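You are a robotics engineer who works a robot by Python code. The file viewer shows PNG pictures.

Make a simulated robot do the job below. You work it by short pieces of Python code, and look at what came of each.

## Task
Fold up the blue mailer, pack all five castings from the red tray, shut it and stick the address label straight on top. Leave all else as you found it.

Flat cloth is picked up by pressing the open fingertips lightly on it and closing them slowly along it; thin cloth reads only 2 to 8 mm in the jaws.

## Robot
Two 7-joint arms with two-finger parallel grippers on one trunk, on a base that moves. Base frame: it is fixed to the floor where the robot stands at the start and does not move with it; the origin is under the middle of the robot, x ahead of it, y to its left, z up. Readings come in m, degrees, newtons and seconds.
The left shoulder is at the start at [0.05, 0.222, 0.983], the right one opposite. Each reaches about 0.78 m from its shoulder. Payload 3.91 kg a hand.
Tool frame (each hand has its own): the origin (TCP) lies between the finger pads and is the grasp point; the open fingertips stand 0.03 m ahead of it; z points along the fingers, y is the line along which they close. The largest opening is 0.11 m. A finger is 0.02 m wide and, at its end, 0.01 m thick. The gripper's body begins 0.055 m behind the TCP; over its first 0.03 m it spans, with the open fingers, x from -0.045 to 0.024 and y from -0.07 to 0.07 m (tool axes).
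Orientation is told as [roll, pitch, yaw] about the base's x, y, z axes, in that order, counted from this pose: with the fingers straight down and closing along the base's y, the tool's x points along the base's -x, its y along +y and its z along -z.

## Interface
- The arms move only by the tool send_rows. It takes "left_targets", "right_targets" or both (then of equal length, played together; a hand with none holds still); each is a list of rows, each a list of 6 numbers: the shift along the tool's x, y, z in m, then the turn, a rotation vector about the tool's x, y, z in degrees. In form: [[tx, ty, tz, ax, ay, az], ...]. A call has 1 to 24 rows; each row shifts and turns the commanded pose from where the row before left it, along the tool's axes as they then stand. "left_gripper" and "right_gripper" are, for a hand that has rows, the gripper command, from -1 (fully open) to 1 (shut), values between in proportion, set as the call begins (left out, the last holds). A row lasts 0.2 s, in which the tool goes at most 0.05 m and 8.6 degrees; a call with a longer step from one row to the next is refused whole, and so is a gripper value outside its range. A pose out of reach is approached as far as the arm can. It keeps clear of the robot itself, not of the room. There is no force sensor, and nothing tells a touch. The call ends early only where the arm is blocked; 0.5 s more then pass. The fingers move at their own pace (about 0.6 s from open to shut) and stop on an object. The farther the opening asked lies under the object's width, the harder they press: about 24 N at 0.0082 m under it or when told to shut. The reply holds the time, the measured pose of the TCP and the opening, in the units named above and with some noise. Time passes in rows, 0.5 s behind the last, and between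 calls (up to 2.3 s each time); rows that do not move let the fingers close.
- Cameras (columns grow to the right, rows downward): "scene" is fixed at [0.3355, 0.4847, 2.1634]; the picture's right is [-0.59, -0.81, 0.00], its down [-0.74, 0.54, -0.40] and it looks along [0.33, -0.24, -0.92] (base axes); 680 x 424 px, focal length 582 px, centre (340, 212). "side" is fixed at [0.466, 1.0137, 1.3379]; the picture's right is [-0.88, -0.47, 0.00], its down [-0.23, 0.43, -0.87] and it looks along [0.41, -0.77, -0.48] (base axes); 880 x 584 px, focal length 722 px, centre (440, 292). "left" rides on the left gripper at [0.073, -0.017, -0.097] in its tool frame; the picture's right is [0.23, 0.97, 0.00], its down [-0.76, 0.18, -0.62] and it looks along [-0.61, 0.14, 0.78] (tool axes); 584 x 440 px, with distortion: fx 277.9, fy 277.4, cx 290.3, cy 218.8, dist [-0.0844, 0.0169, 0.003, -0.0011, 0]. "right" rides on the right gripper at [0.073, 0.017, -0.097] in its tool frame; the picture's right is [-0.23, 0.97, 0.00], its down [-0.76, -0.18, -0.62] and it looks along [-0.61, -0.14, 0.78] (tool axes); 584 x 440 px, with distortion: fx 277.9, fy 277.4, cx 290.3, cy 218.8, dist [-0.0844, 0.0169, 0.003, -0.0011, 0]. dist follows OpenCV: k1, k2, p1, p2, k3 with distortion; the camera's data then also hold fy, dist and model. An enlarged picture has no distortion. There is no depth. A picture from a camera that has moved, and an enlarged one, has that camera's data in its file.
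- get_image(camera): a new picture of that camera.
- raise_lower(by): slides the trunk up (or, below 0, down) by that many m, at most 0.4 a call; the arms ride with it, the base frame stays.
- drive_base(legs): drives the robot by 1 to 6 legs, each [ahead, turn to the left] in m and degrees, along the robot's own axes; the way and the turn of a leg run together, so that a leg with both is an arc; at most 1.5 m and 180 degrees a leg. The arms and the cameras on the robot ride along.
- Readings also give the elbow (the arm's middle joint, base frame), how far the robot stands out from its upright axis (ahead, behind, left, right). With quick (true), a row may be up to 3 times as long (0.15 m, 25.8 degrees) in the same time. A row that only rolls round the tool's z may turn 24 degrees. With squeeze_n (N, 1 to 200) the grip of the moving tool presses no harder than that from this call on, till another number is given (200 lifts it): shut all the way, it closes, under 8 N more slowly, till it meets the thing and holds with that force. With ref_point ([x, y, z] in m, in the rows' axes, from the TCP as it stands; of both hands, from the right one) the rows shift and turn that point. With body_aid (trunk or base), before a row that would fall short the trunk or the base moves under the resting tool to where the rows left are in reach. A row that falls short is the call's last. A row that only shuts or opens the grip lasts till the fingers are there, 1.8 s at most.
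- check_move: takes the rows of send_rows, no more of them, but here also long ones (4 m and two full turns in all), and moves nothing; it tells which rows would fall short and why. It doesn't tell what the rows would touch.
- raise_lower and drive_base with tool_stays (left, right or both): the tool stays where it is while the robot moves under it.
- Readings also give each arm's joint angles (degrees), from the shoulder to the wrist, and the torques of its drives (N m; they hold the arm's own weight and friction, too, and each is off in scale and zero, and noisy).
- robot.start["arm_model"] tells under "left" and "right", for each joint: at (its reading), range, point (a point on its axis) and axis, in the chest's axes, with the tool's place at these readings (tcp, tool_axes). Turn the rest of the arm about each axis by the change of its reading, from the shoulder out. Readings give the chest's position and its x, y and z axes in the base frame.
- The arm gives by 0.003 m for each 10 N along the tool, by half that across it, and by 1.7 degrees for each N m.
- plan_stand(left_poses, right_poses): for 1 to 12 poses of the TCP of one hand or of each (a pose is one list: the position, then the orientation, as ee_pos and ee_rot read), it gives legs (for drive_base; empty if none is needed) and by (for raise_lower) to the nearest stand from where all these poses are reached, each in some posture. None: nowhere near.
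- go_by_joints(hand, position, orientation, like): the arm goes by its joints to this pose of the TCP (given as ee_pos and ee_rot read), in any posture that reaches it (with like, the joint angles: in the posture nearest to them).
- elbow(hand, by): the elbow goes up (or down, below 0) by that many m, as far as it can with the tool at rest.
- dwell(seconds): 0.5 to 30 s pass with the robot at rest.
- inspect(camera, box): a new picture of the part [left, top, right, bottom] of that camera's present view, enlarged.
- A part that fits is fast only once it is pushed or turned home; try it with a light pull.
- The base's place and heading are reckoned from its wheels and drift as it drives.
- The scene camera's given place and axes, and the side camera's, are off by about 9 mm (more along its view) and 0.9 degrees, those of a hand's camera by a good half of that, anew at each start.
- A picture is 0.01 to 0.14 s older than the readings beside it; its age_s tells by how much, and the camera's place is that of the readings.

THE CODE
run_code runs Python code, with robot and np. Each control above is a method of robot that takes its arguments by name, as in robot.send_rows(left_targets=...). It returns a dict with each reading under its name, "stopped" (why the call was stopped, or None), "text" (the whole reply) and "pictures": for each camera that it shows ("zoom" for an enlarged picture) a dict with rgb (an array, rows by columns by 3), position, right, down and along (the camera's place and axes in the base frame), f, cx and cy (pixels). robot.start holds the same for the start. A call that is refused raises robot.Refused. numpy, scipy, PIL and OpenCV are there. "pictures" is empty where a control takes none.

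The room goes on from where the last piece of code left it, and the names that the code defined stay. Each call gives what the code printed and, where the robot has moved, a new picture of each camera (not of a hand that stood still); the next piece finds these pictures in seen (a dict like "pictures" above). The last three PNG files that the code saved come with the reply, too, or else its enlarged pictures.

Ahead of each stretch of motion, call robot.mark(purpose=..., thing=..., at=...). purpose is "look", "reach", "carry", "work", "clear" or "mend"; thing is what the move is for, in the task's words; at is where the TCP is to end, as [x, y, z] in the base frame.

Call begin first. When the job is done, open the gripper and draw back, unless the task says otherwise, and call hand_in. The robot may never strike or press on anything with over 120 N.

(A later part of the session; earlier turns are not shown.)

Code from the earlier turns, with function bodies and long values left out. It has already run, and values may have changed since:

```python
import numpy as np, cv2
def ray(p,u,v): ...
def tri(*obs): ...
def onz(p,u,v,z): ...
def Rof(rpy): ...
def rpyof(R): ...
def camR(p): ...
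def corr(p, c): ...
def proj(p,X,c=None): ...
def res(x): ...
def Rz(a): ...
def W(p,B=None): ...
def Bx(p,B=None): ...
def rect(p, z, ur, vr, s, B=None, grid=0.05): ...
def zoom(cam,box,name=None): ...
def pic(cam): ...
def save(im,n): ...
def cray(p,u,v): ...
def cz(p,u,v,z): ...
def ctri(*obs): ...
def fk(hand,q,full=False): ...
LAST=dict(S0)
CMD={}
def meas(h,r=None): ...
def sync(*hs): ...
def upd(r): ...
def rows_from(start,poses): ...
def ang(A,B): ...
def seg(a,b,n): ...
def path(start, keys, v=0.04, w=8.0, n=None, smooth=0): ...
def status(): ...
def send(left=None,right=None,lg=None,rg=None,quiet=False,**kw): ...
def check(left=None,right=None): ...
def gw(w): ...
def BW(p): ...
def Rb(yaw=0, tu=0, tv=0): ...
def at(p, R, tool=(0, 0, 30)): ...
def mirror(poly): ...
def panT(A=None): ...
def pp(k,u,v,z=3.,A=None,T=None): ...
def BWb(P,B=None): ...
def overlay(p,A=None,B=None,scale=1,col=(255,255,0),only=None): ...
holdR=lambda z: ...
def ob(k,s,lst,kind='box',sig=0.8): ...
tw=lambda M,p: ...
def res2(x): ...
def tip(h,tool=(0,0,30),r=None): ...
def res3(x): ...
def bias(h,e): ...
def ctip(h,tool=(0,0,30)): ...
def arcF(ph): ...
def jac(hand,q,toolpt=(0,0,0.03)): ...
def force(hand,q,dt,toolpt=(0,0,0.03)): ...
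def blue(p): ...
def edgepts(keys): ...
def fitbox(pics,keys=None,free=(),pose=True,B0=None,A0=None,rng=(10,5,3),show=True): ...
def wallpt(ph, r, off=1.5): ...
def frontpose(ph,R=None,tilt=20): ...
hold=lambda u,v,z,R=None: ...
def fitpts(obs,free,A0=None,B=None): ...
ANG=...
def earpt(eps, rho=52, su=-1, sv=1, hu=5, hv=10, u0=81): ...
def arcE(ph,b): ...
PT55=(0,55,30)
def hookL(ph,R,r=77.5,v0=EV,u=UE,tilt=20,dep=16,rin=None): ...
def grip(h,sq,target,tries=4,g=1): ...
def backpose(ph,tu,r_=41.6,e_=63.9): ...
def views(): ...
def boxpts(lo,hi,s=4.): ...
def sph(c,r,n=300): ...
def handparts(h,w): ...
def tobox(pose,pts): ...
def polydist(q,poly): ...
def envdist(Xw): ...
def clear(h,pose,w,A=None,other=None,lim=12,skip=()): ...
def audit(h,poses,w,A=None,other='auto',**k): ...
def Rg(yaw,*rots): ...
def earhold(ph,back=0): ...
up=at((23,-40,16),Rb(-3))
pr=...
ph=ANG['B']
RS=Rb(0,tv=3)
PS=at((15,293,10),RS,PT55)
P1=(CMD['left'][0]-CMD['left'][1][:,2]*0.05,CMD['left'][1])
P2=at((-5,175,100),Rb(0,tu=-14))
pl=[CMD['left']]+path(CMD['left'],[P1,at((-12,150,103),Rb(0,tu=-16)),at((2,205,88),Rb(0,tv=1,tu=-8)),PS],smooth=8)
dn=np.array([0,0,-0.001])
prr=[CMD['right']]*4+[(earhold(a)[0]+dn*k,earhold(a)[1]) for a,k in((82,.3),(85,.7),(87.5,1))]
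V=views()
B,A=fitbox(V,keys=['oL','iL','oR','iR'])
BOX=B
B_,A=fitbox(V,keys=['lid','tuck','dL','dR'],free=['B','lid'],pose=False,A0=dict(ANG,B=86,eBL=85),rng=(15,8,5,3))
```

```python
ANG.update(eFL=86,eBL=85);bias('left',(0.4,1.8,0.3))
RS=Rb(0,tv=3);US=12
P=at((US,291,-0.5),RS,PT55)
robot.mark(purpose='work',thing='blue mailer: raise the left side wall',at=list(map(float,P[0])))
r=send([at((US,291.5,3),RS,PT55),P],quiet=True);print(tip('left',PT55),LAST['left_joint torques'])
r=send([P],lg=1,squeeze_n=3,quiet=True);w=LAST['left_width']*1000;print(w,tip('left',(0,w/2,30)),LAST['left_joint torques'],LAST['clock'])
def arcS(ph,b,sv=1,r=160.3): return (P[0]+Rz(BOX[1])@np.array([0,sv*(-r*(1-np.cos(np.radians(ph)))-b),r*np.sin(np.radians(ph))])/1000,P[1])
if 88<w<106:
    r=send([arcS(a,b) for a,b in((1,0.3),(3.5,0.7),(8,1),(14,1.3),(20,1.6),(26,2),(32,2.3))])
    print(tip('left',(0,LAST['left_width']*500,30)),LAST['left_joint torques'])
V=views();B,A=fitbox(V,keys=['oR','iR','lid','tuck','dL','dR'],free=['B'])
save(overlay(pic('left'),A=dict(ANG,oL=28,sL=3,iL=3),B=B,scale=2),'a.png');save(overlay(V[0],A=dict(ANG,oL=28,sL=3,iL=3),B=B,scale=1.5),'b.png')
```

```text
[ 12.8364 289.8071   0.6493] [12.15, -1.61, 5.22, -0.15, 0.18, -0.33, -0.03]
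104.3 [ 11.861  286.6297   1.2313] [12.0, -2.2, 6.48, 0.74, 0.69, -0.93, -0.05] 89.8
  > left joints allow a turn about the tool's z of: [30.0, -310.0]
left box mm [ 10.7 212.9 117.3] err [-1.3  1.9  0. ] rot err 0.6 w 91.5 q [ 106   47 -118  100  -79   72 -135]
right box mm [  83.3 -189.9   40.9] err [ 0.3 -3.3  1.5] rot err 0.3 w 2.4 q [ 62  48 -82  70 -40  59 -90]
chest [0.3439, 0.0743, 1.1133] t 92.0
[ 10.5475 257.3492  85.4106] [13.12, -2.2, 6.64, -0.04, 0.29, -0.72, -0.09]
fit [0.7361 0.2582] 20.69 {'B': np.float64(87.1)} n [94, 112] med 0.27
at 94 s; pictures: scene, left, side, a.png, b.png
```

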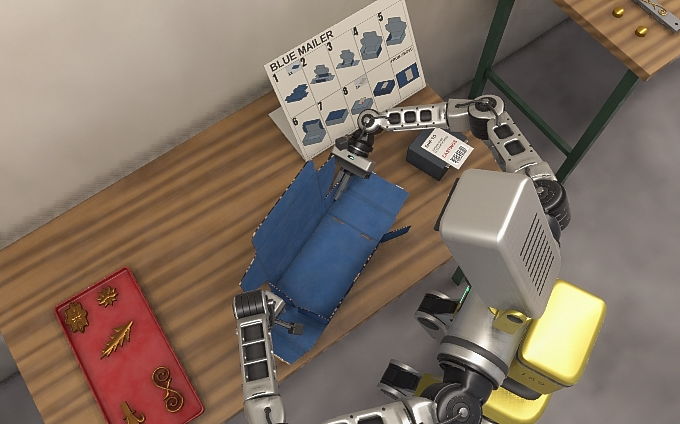

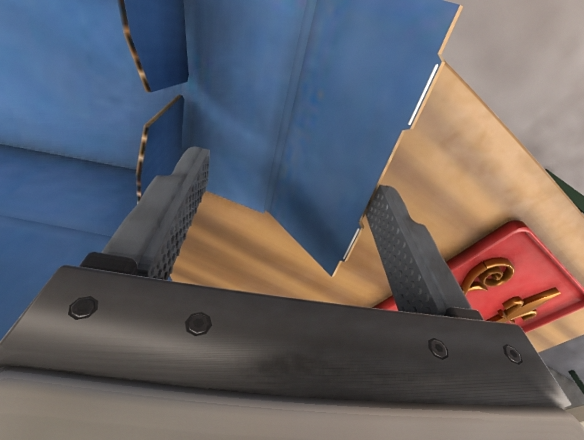

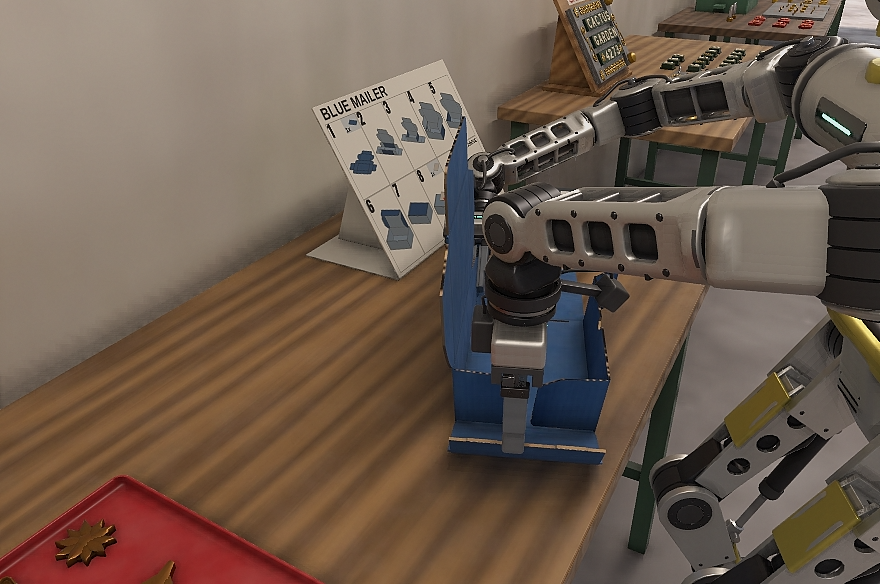

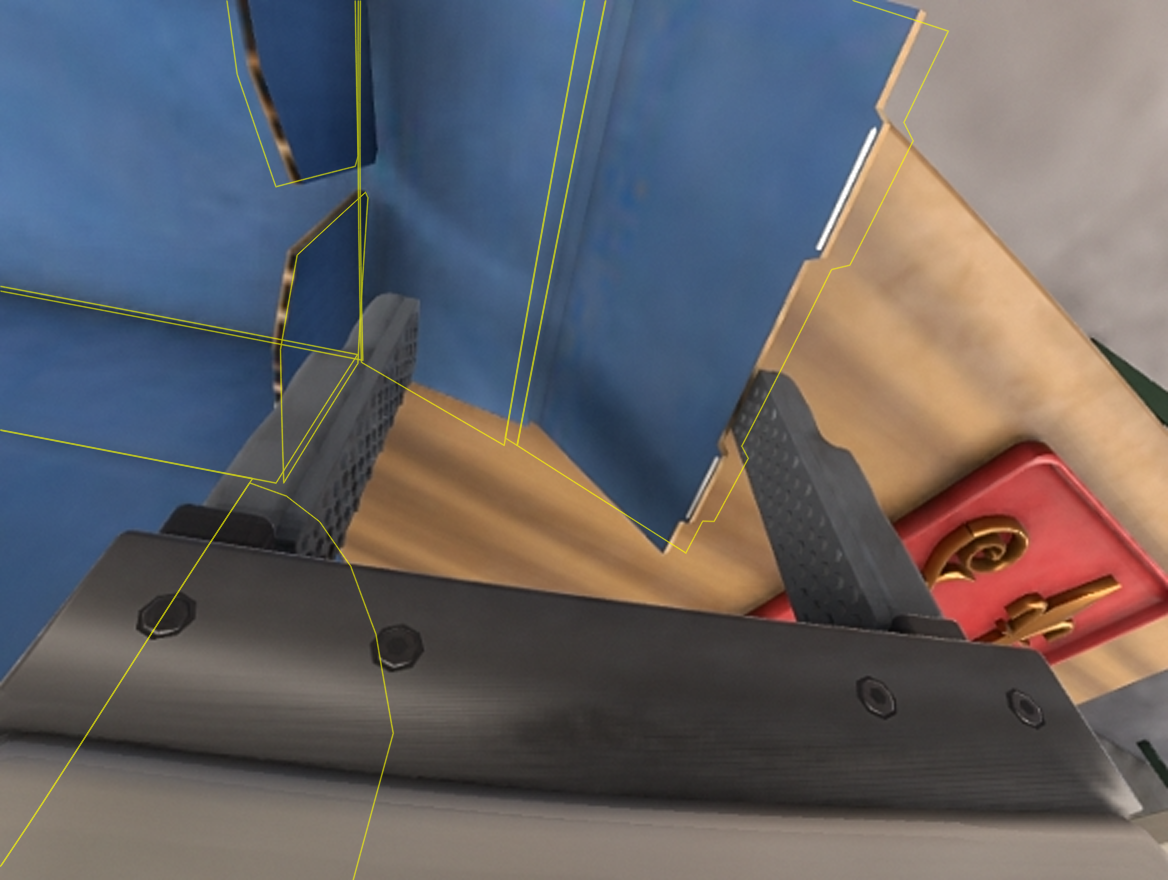

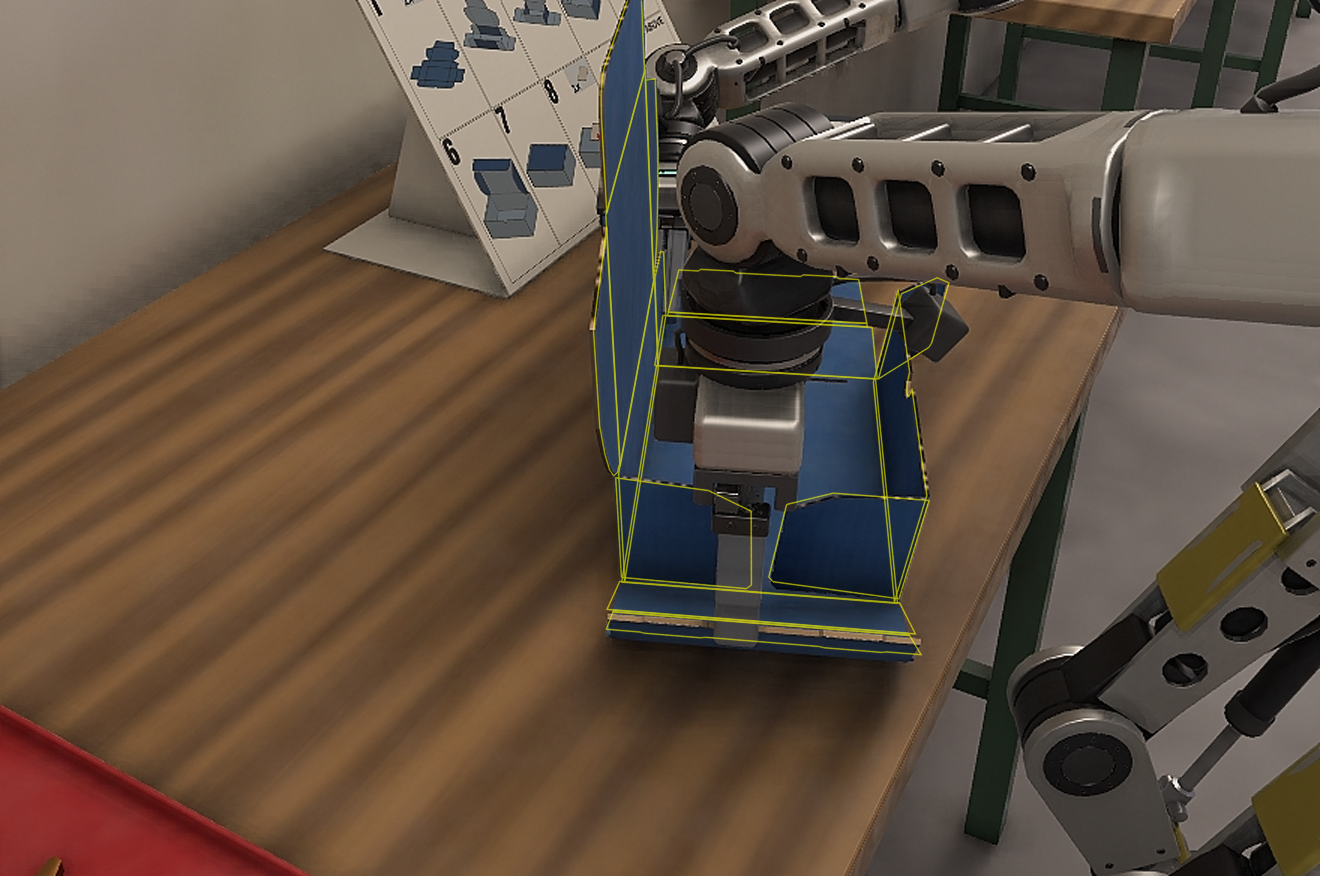

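```python
BOX=B
lp=pic('left');sp=zoom('side',[400,380,640,520]);cp=zoom('scene',[225,270,360,380])
def fitside(pics,s,o0,s0,rng=(12,6,3)):
    k=['o'+s,'i'+s];return fitbox(pics,keys=k,free=k,pose=False,A0=dict(ANG,**{'o'+s:o0,'s'+s:s0/2,'i'+s:s0/2}),rng=rng)[1]
A=fitside([lp,cp],'L',18,30)
save(overlay(lp,A=A,scale=2),'a.png');save(overlay(sp,A=A,scale=1.5),'b.png')
```

```text
fit [0.7361 0.2582] 20.69 {'oL': np.float64(14.1), 'iL': np.float64(26.3)} n [33, 21] med 0.29
at 97 s; pictures: a.png, b.png
```

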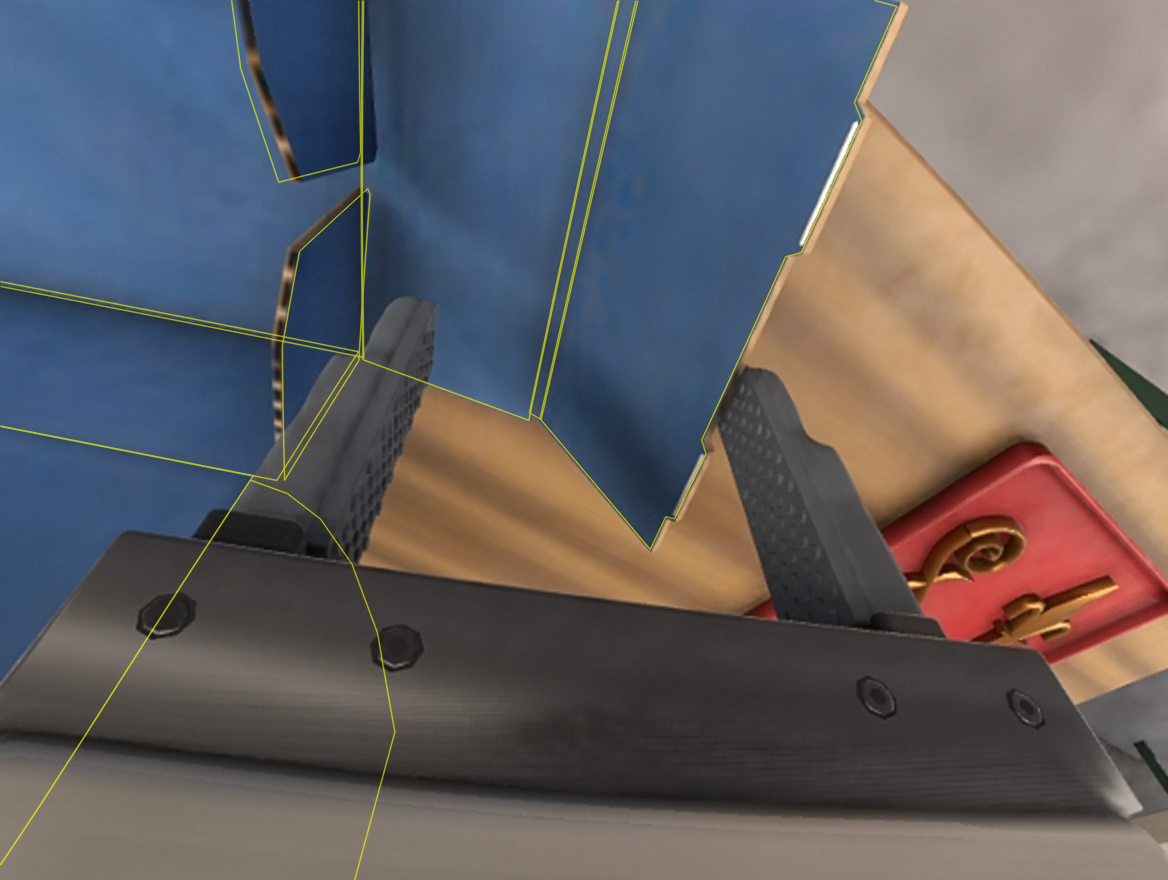

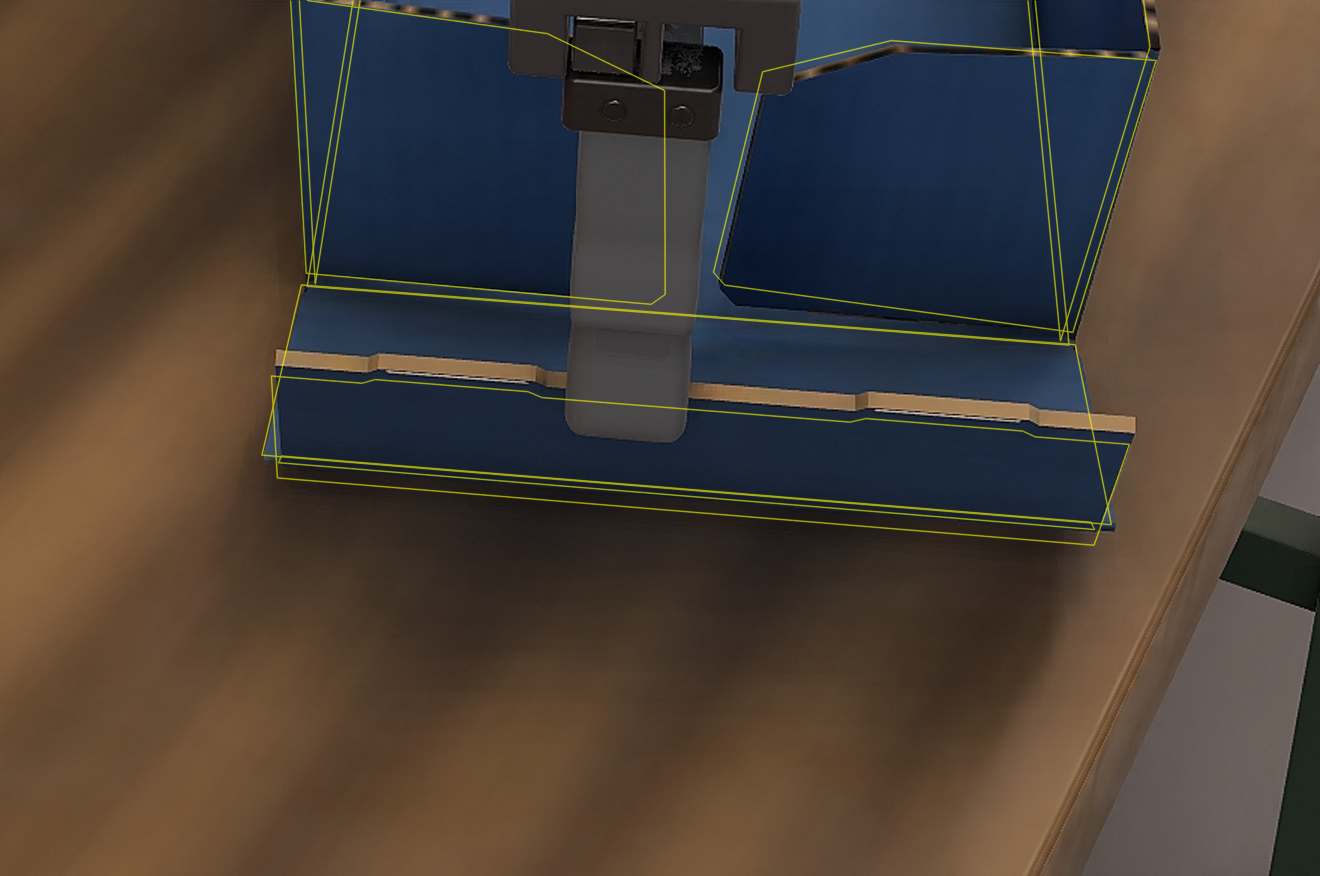

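```python
WO=60.;QB=(0,-(WO/2+10),30);QP=(0,-WO/2,30);US=2
r=send([at((10,228,87),Rb(0,tv=4)),at((8,262,88),Rb(0,tv=7))],lg=-1,squeeze_n=200,quiet=True)
lp=pic('left');cp=zoom('scene',[225,270,360,380]);A=fitside([lp,cp],'L',6,20,rng=(15,8,4));ANG.update(A)
E=pp('iL',0,287.6,0);print(E)
save(overlay(lp,scale=2),'a.png')
R14=Rb(0,tv=14)
pl=path(CMD['left'],[at((US,E[1]+8,E[2]+22),Rb(0,tv=11),QB),at((US,E[1]+8,E[2]-8),R14,QB)],smooth=6)
audit('left',pl,60);check(pl+[at((US,E[1]-3,E[2]-14),R14,QB)])
```

```text
fit [0.7361 0.2582] 20.69 {'oL': np.float64(-1.5), 'iL': np.float64(12.2)} n [32, 18] med 1.02
[  0.     283.1783  25.5745]
  left 2 f+/table:-2 f-/iL:10
left every row is in reach
at 100 s; pictures: scene, left, side, a.png
```

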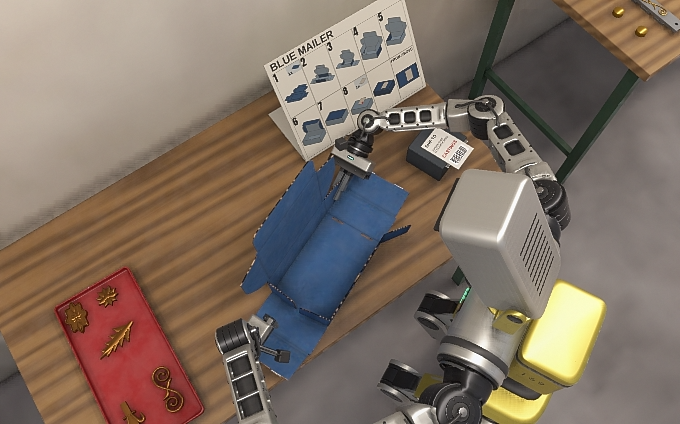

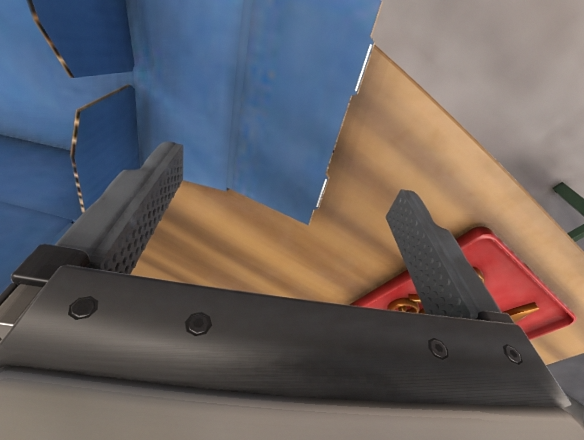

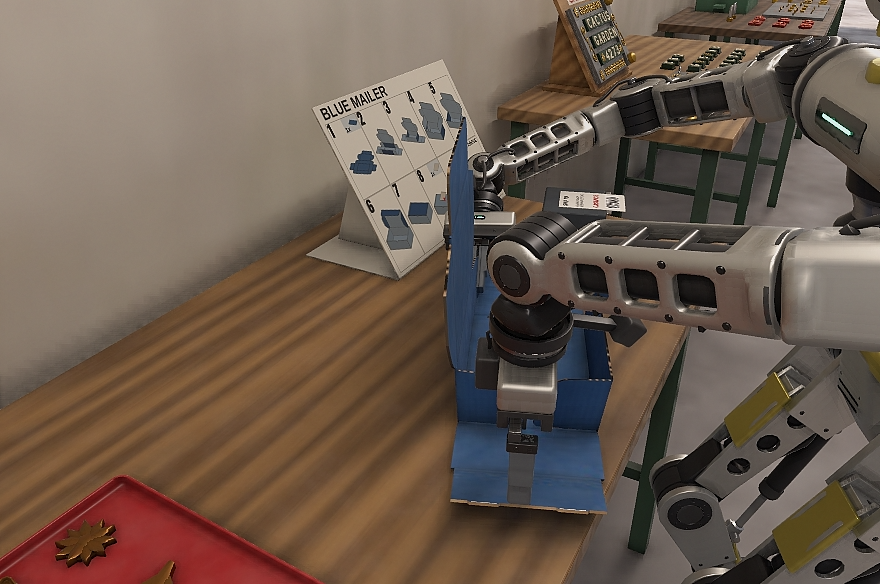

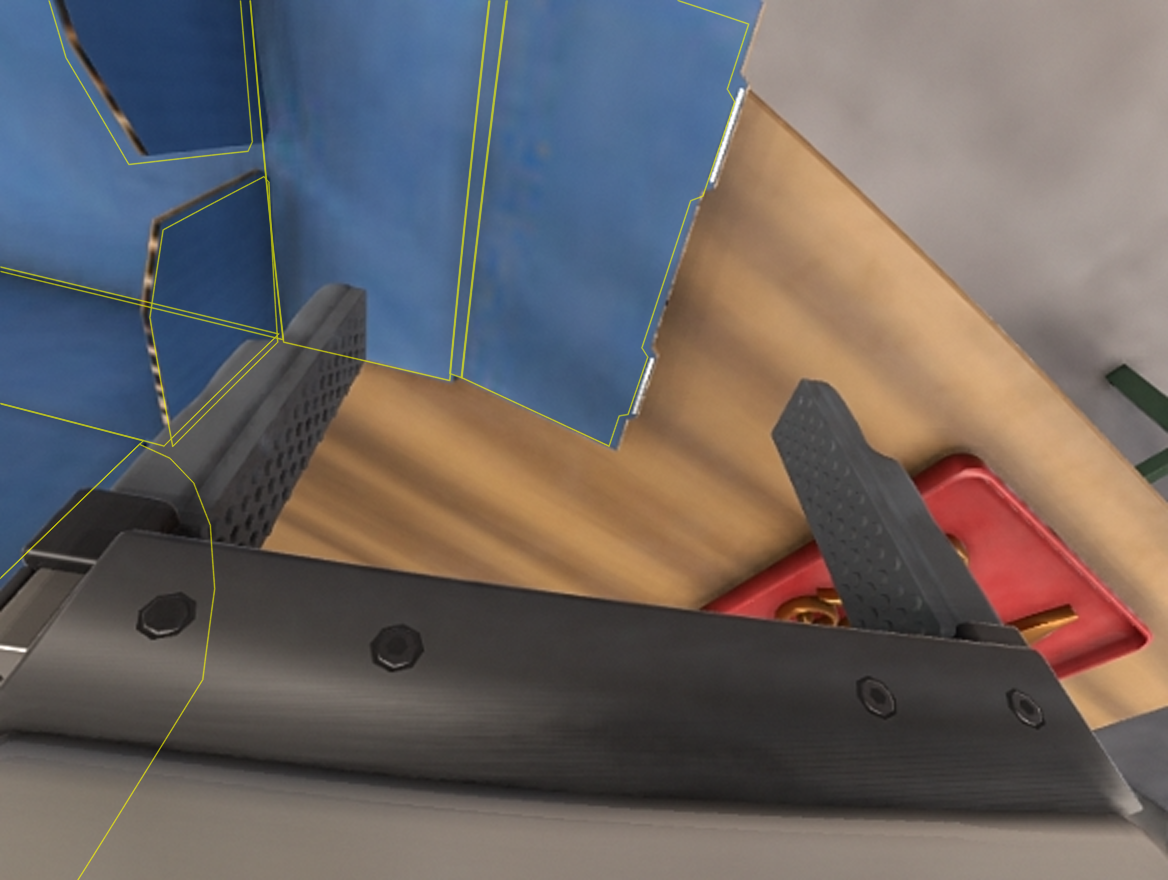

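```python
V=views();ANG.update(oL=5,sL=10,iL=10)
B,A=fitbox(V,keys=['oR','iR','lid','tuck','dL','dR','oL','iL'],free=['B','oL','iL']);BOX=B;ANG.update(A)
E=pp('iL',0,287.6,0);print(E)
save(overlay(V[0],scale=1.5),'a.png');save(overlay(lp,scale=2),'b.png')
```

```text
fit [0.7343 0.2579] 21.35 {'B': np.float64(87.1), 'oL': np.float64(1.7), 'iL': np.float64(10.6)} n [138, 142] med 0.24
[  0.     282.3416  32.3789]
at 100 s; pictures: a.png, b.png
```

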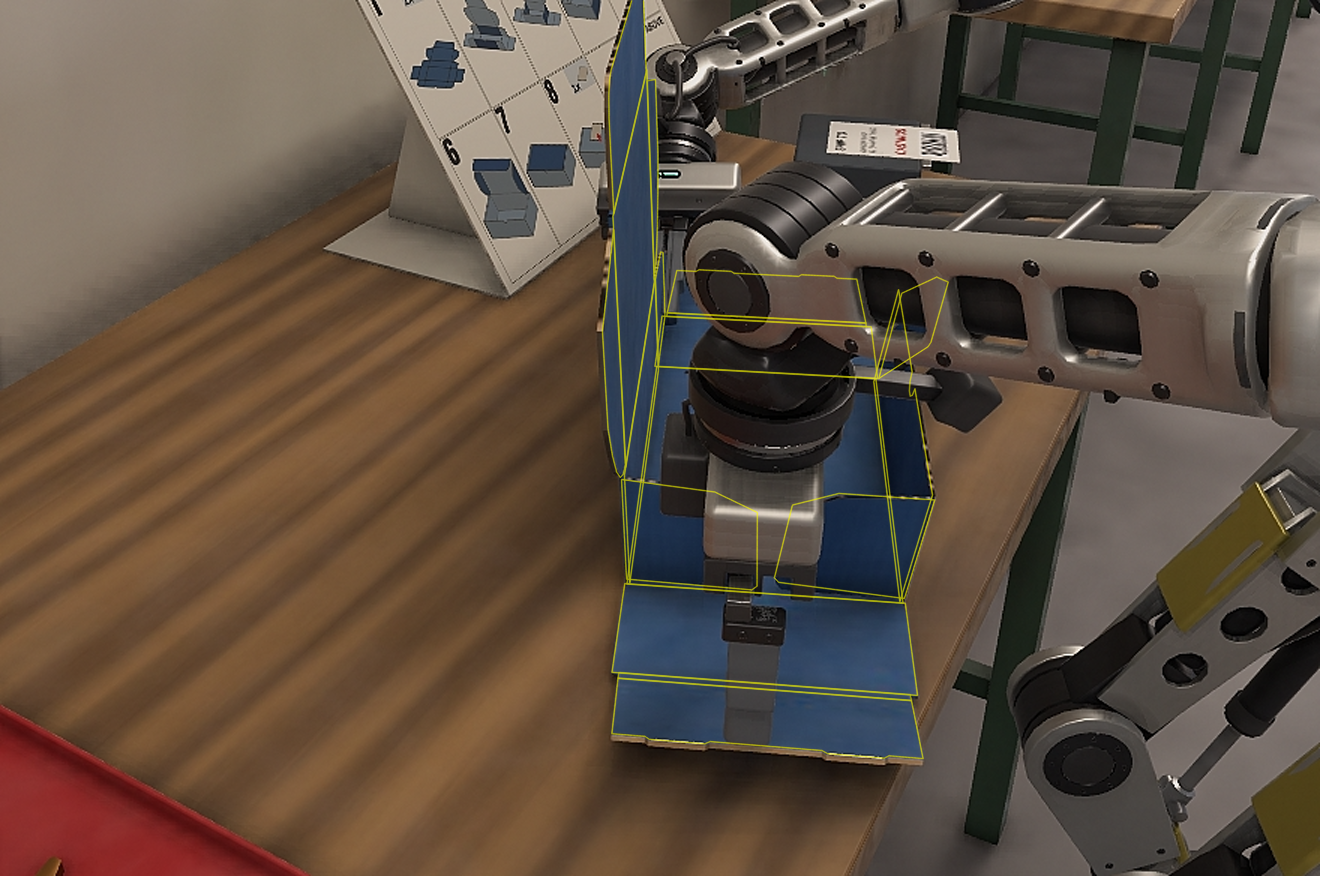

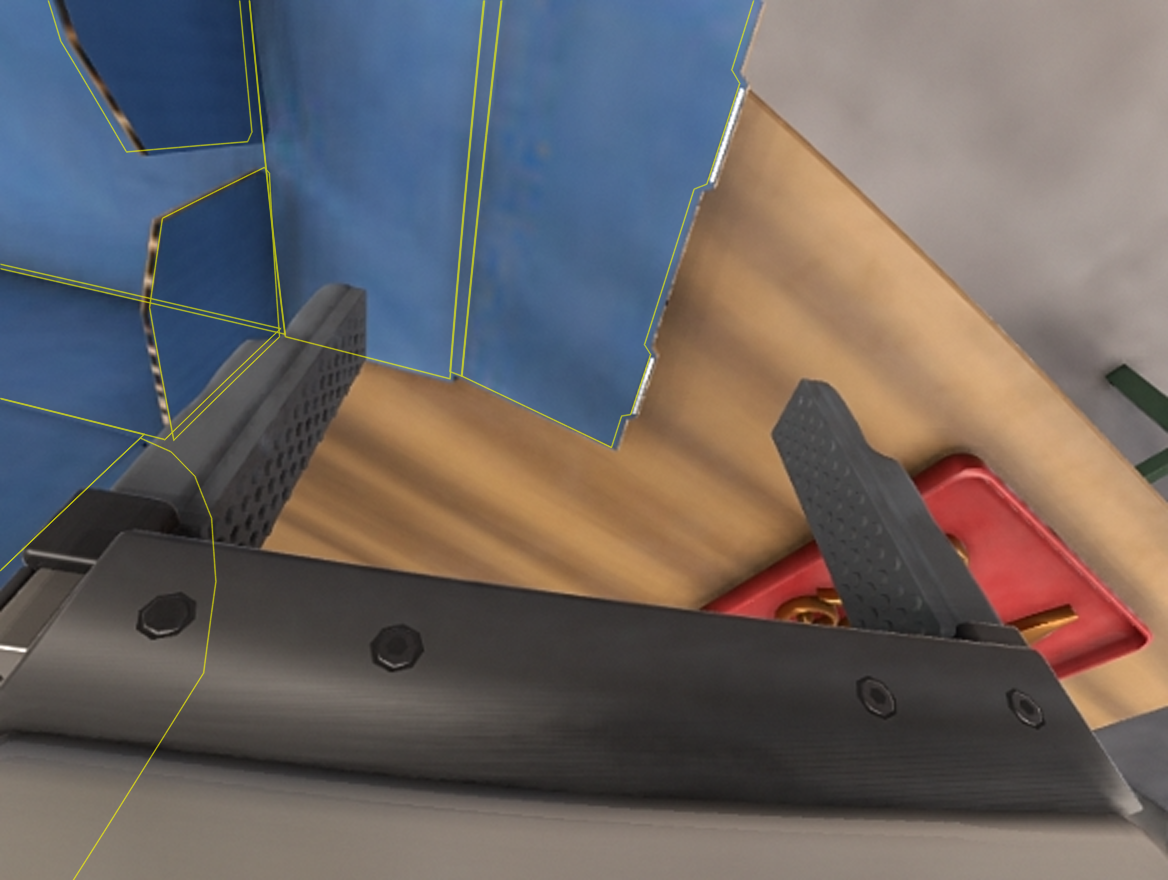

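```python
def sidepose(to,be,tilt,s='L',r=58,mode=None,u=None,w=None):
    # the finger nearer the box's middle pushes the inner wall's outer face
    sv=1 if s=='L' else -1;w=w or WO;u=US if u is None else u
    A=dict(ANG,**{'o'+s:to,'s'+s:be/2,'i'+s:be/2});R=Rb(0,tv=sv*tilt);ab=to+be
    if ab<90-tilt: return at(pp('i'+s,u,sv*287.6,0,A),R,(0,-sv*(w/2+10),30-(mode or 16)))
    if ab<180: return at(pp('i'+s,u,sv*(209+r),0,A),R,(0,-sv*(w/2+10),30))
    return at(pp('i'+s,u,sv*(199+r),0,A),R,(0,-sv*w/2,30))
R10=Rb(0,tv=10)
pl=path(CMD['left'],[at((US,E[1]+8,E[2]+24),Rb(0,tv=9),QB),at((US,E[1]+7,E[2]-4),R10,QB),at((US,E[1]+3,E[2]-13),R10,QB)],smooth=4,v=0.035)
st=[(2,22,10,14),(5,32,12,15),(11,42,14,17),(20,49,15,19),(33,50,15,0),(47,48,14,0),(60,47,12,0)]
p2=[sidepose(a,b,t,mode=m) for a,b,t,m in st]
audit('left',pl+p2,60,skip=('iL',),lim=6);check(pl+p2)
r=send(pl+p2,lg=gw(WO));print(LAST['left_joint torques'])
V=views();B,A=fitbox(V,keys=['oR','iR','lid','tuck','dL','dR'],free=['B']);BOX=B;ANG.update(A);ANG.update(oL=60,sL=23,iL=24)
save(overlay(V[0],scale=1.5),'a.png');save(overlay(pic('left'),scale=2),'b.png');save(overlay(V[1],scale=1.5),'c.png')
```

```text
left 3 f+/table:5
left every row is in reach
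  > left joints allow a turn about the tool's z of: [30.0, -320.0]
left box mm [  2.8 197.8 151.7] err [ 0.8 -0.2  2. ] rot err 0.3 w 59.9 q [ 109   52 -114  103  -71   71 -137]
right box mm [  82.4 -186.7   41.6] err [ 1.1 -0.7  2.2] rot err 0.3 w 2.4 q [ 64  48 -84  70 -39  59 -90]
chest [0.3446, 0.075, 1.1105] t 102.2
[12.18, -1.96, 6.45, -0.78, 0.14, -0.39, -0.05]
fit [0.7346 0.2582] 21.22 {'B': np.float64(87.0)} n [92, 106] med 0.27
at 102 s; pictures: scene, left, side, a.png, b.png, c.png
```

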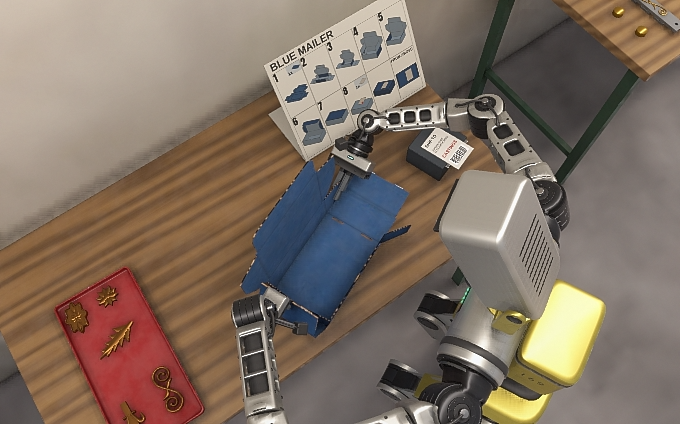

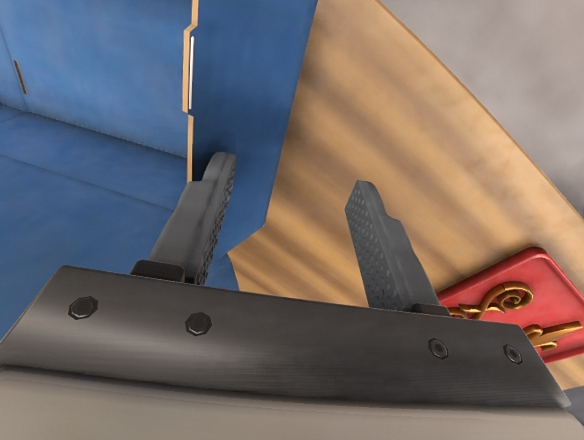

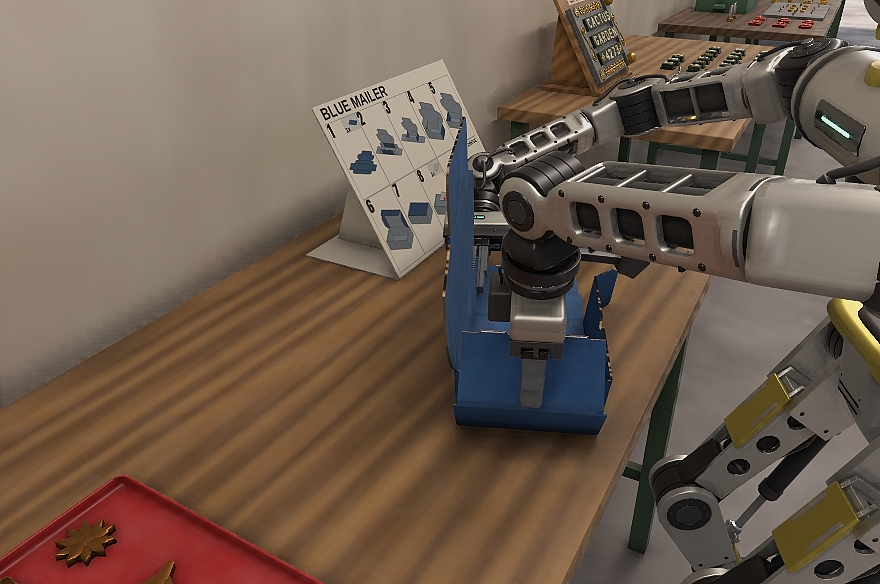

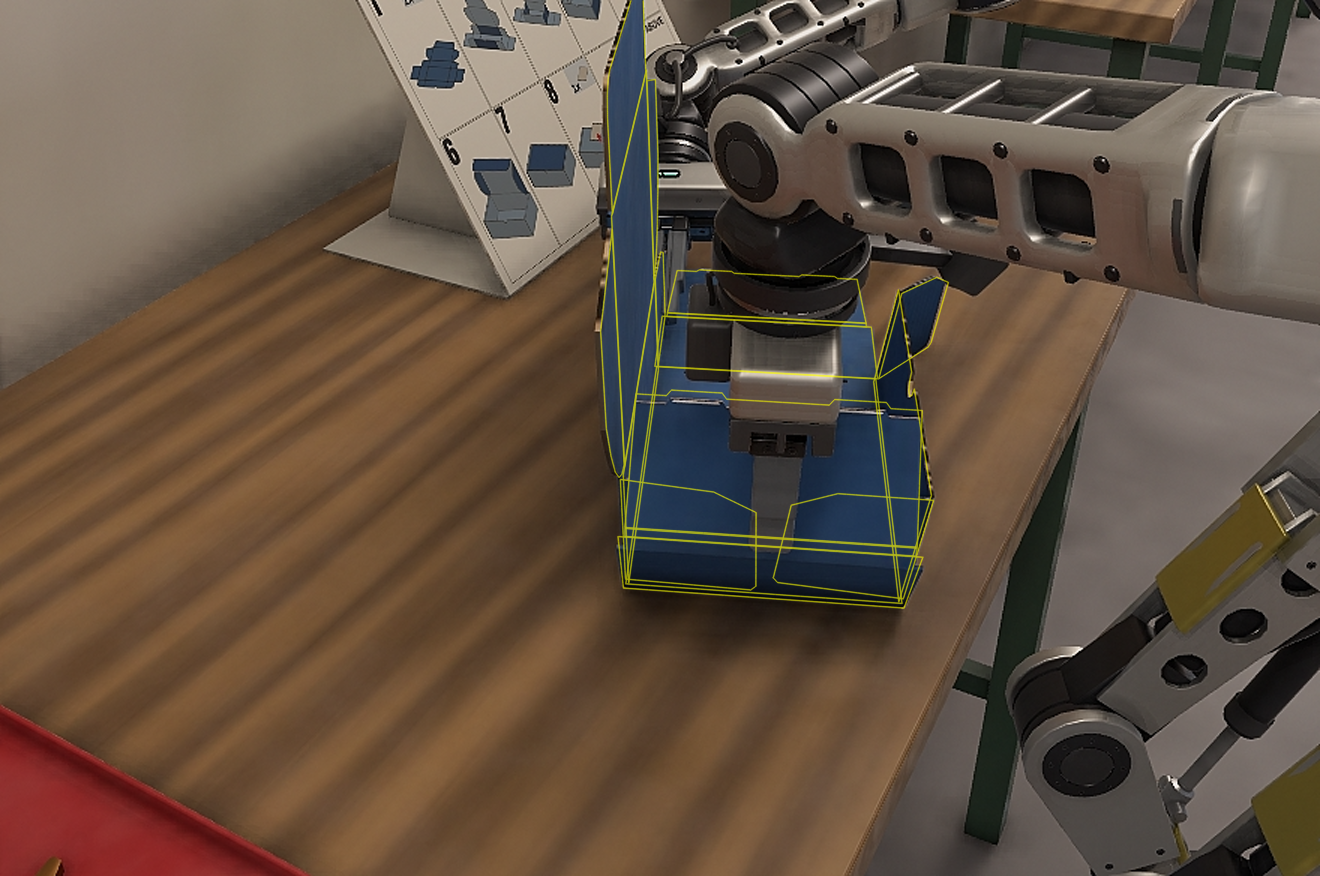

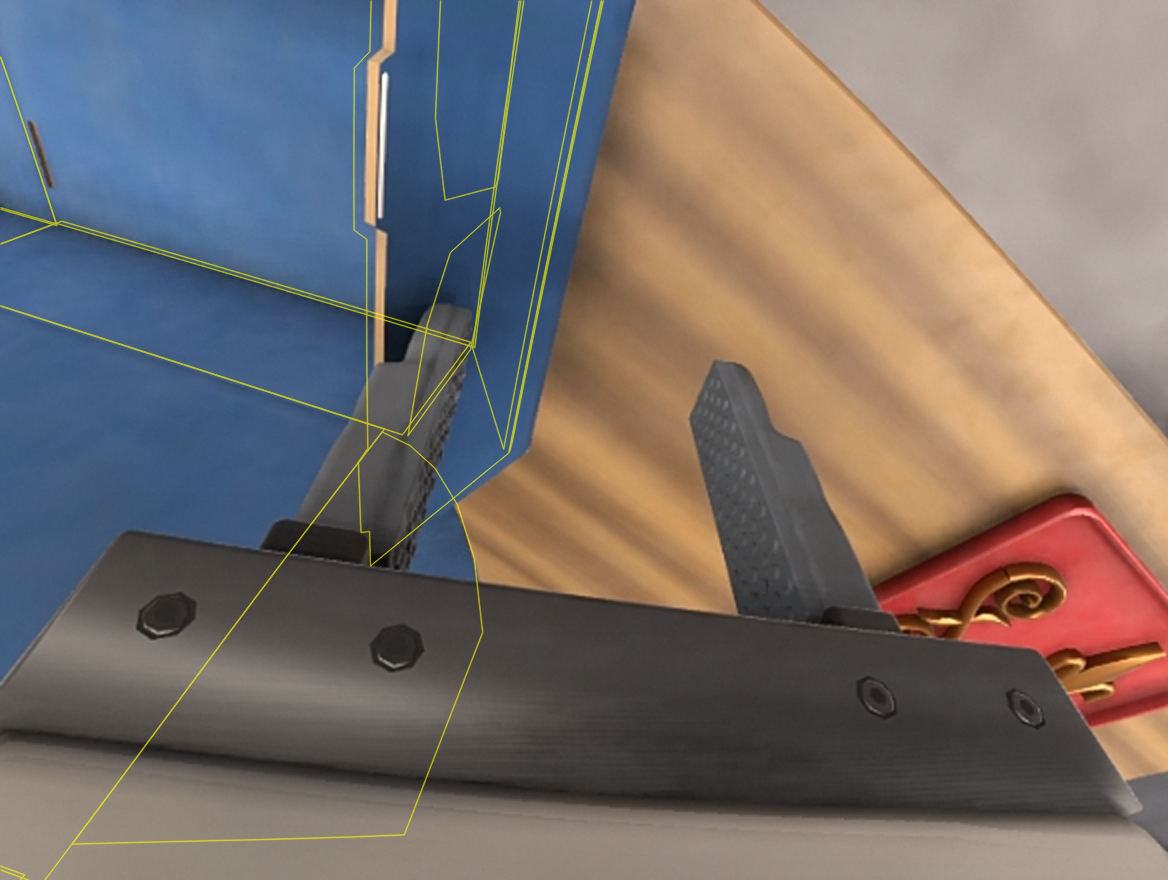

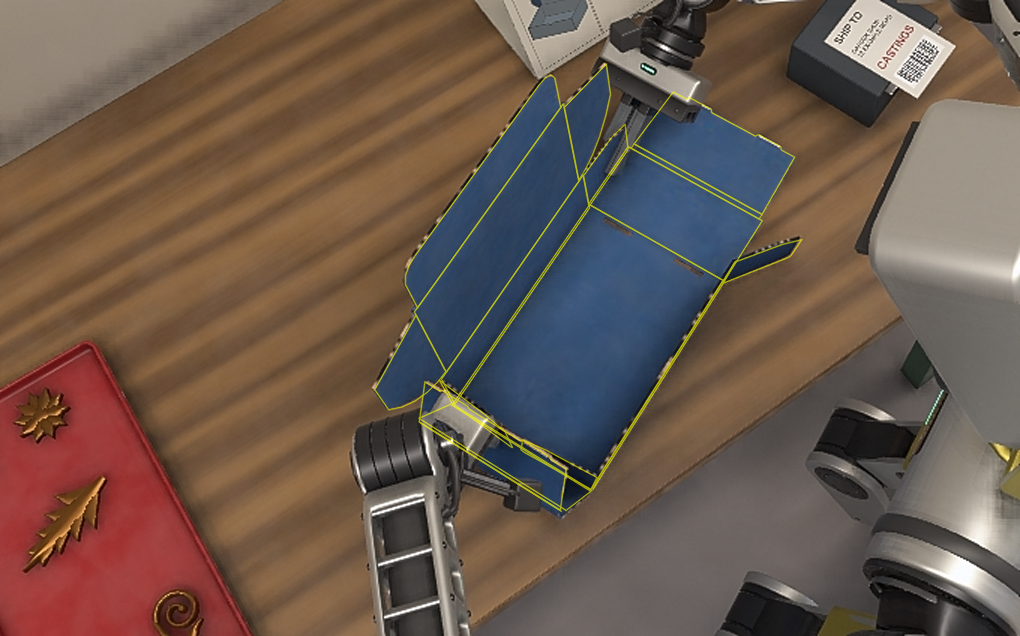

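```python
st=[(74,47,9),(86,51,6),(91,63,3),(91,78,0),(90,92,0),(90,106,0),(90,118,0)]
p2=[sidepose(a,b,t,r=60) for a,b,t in st]
for p in p2: print(tobox(p,np.array([QP,(0,WO/2,30)],float)).round(0).tolist())
check(p2)
robot.mark(purpose='work',thing='blue mailer: roll the left inner wall over',at=list(map(float,p2[-1][0])))
r=send(p2);print(LAST['left_joint torques'])
V=views();B,A=fitbox(V,keys=['oR','iR','lid','tuck','dL','dR'],free=['B']);BOX=B;ANG.update(A);ANG.update(oL=88,sL=59,iL=59,eFL=90,eBL=90)
save(overlay(zoom('side',[420,300,640,470]),scale=1.5),'a.png');save(overlay(pic('left'),scale=2),'b.png');save(overlay(zoom('scene',[255,260,355,350]),scale=1.5),'c.png')
```

```text
[[2.0, 130.0, 131.0], [2.0, 189.0, 122.0]]
[[2.0, 100.0, 125.0], [2.0, 160.0, 118.0]]
[[2.0, 82.0, 111.0], [2.0, 142.0, 108.0]]
[[2.0, 76.0, 97.0], [2.0, 136.0, 97.0]]
[[2.0, 76.0, 84.0], [2.0, 136.0, 84.0]]
[[2.0, 77.0, 72.0], [2.0, 137.0, 72.0]]
[[2.0, 80.0, 63.0], [2.0, 140.0, 63.0]]
left every row is in reach
  > left joints allow a turn about the tool's z of: [50.0, -300.0]
left box mm [  3.3 108.8  91.5] err [ 1.3 -1.2 -1. ] rot err 0.2 w 59.9 q [ 105   30 -119  101  -80   67 -117]
right box mm [  82.4 -186.5   41.7] err [ 1.  -0.5  2.3] rot err 0.3 w 2.4 q [ 64  48 -84  70 -39  59 -90]
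chest [0.3437, 0.0738, 1.1107] t 104.0
[12.82, -0.79, 4.7, -0.94, -0.17, 0.1, -0.01]
fit [0.7343 0.2582] 21.31 {'B': np.float64(87.1)} n [103, 110] med 0.26
at 104 s; pictures: scene, left, side, a.png, b.png, c.png
```

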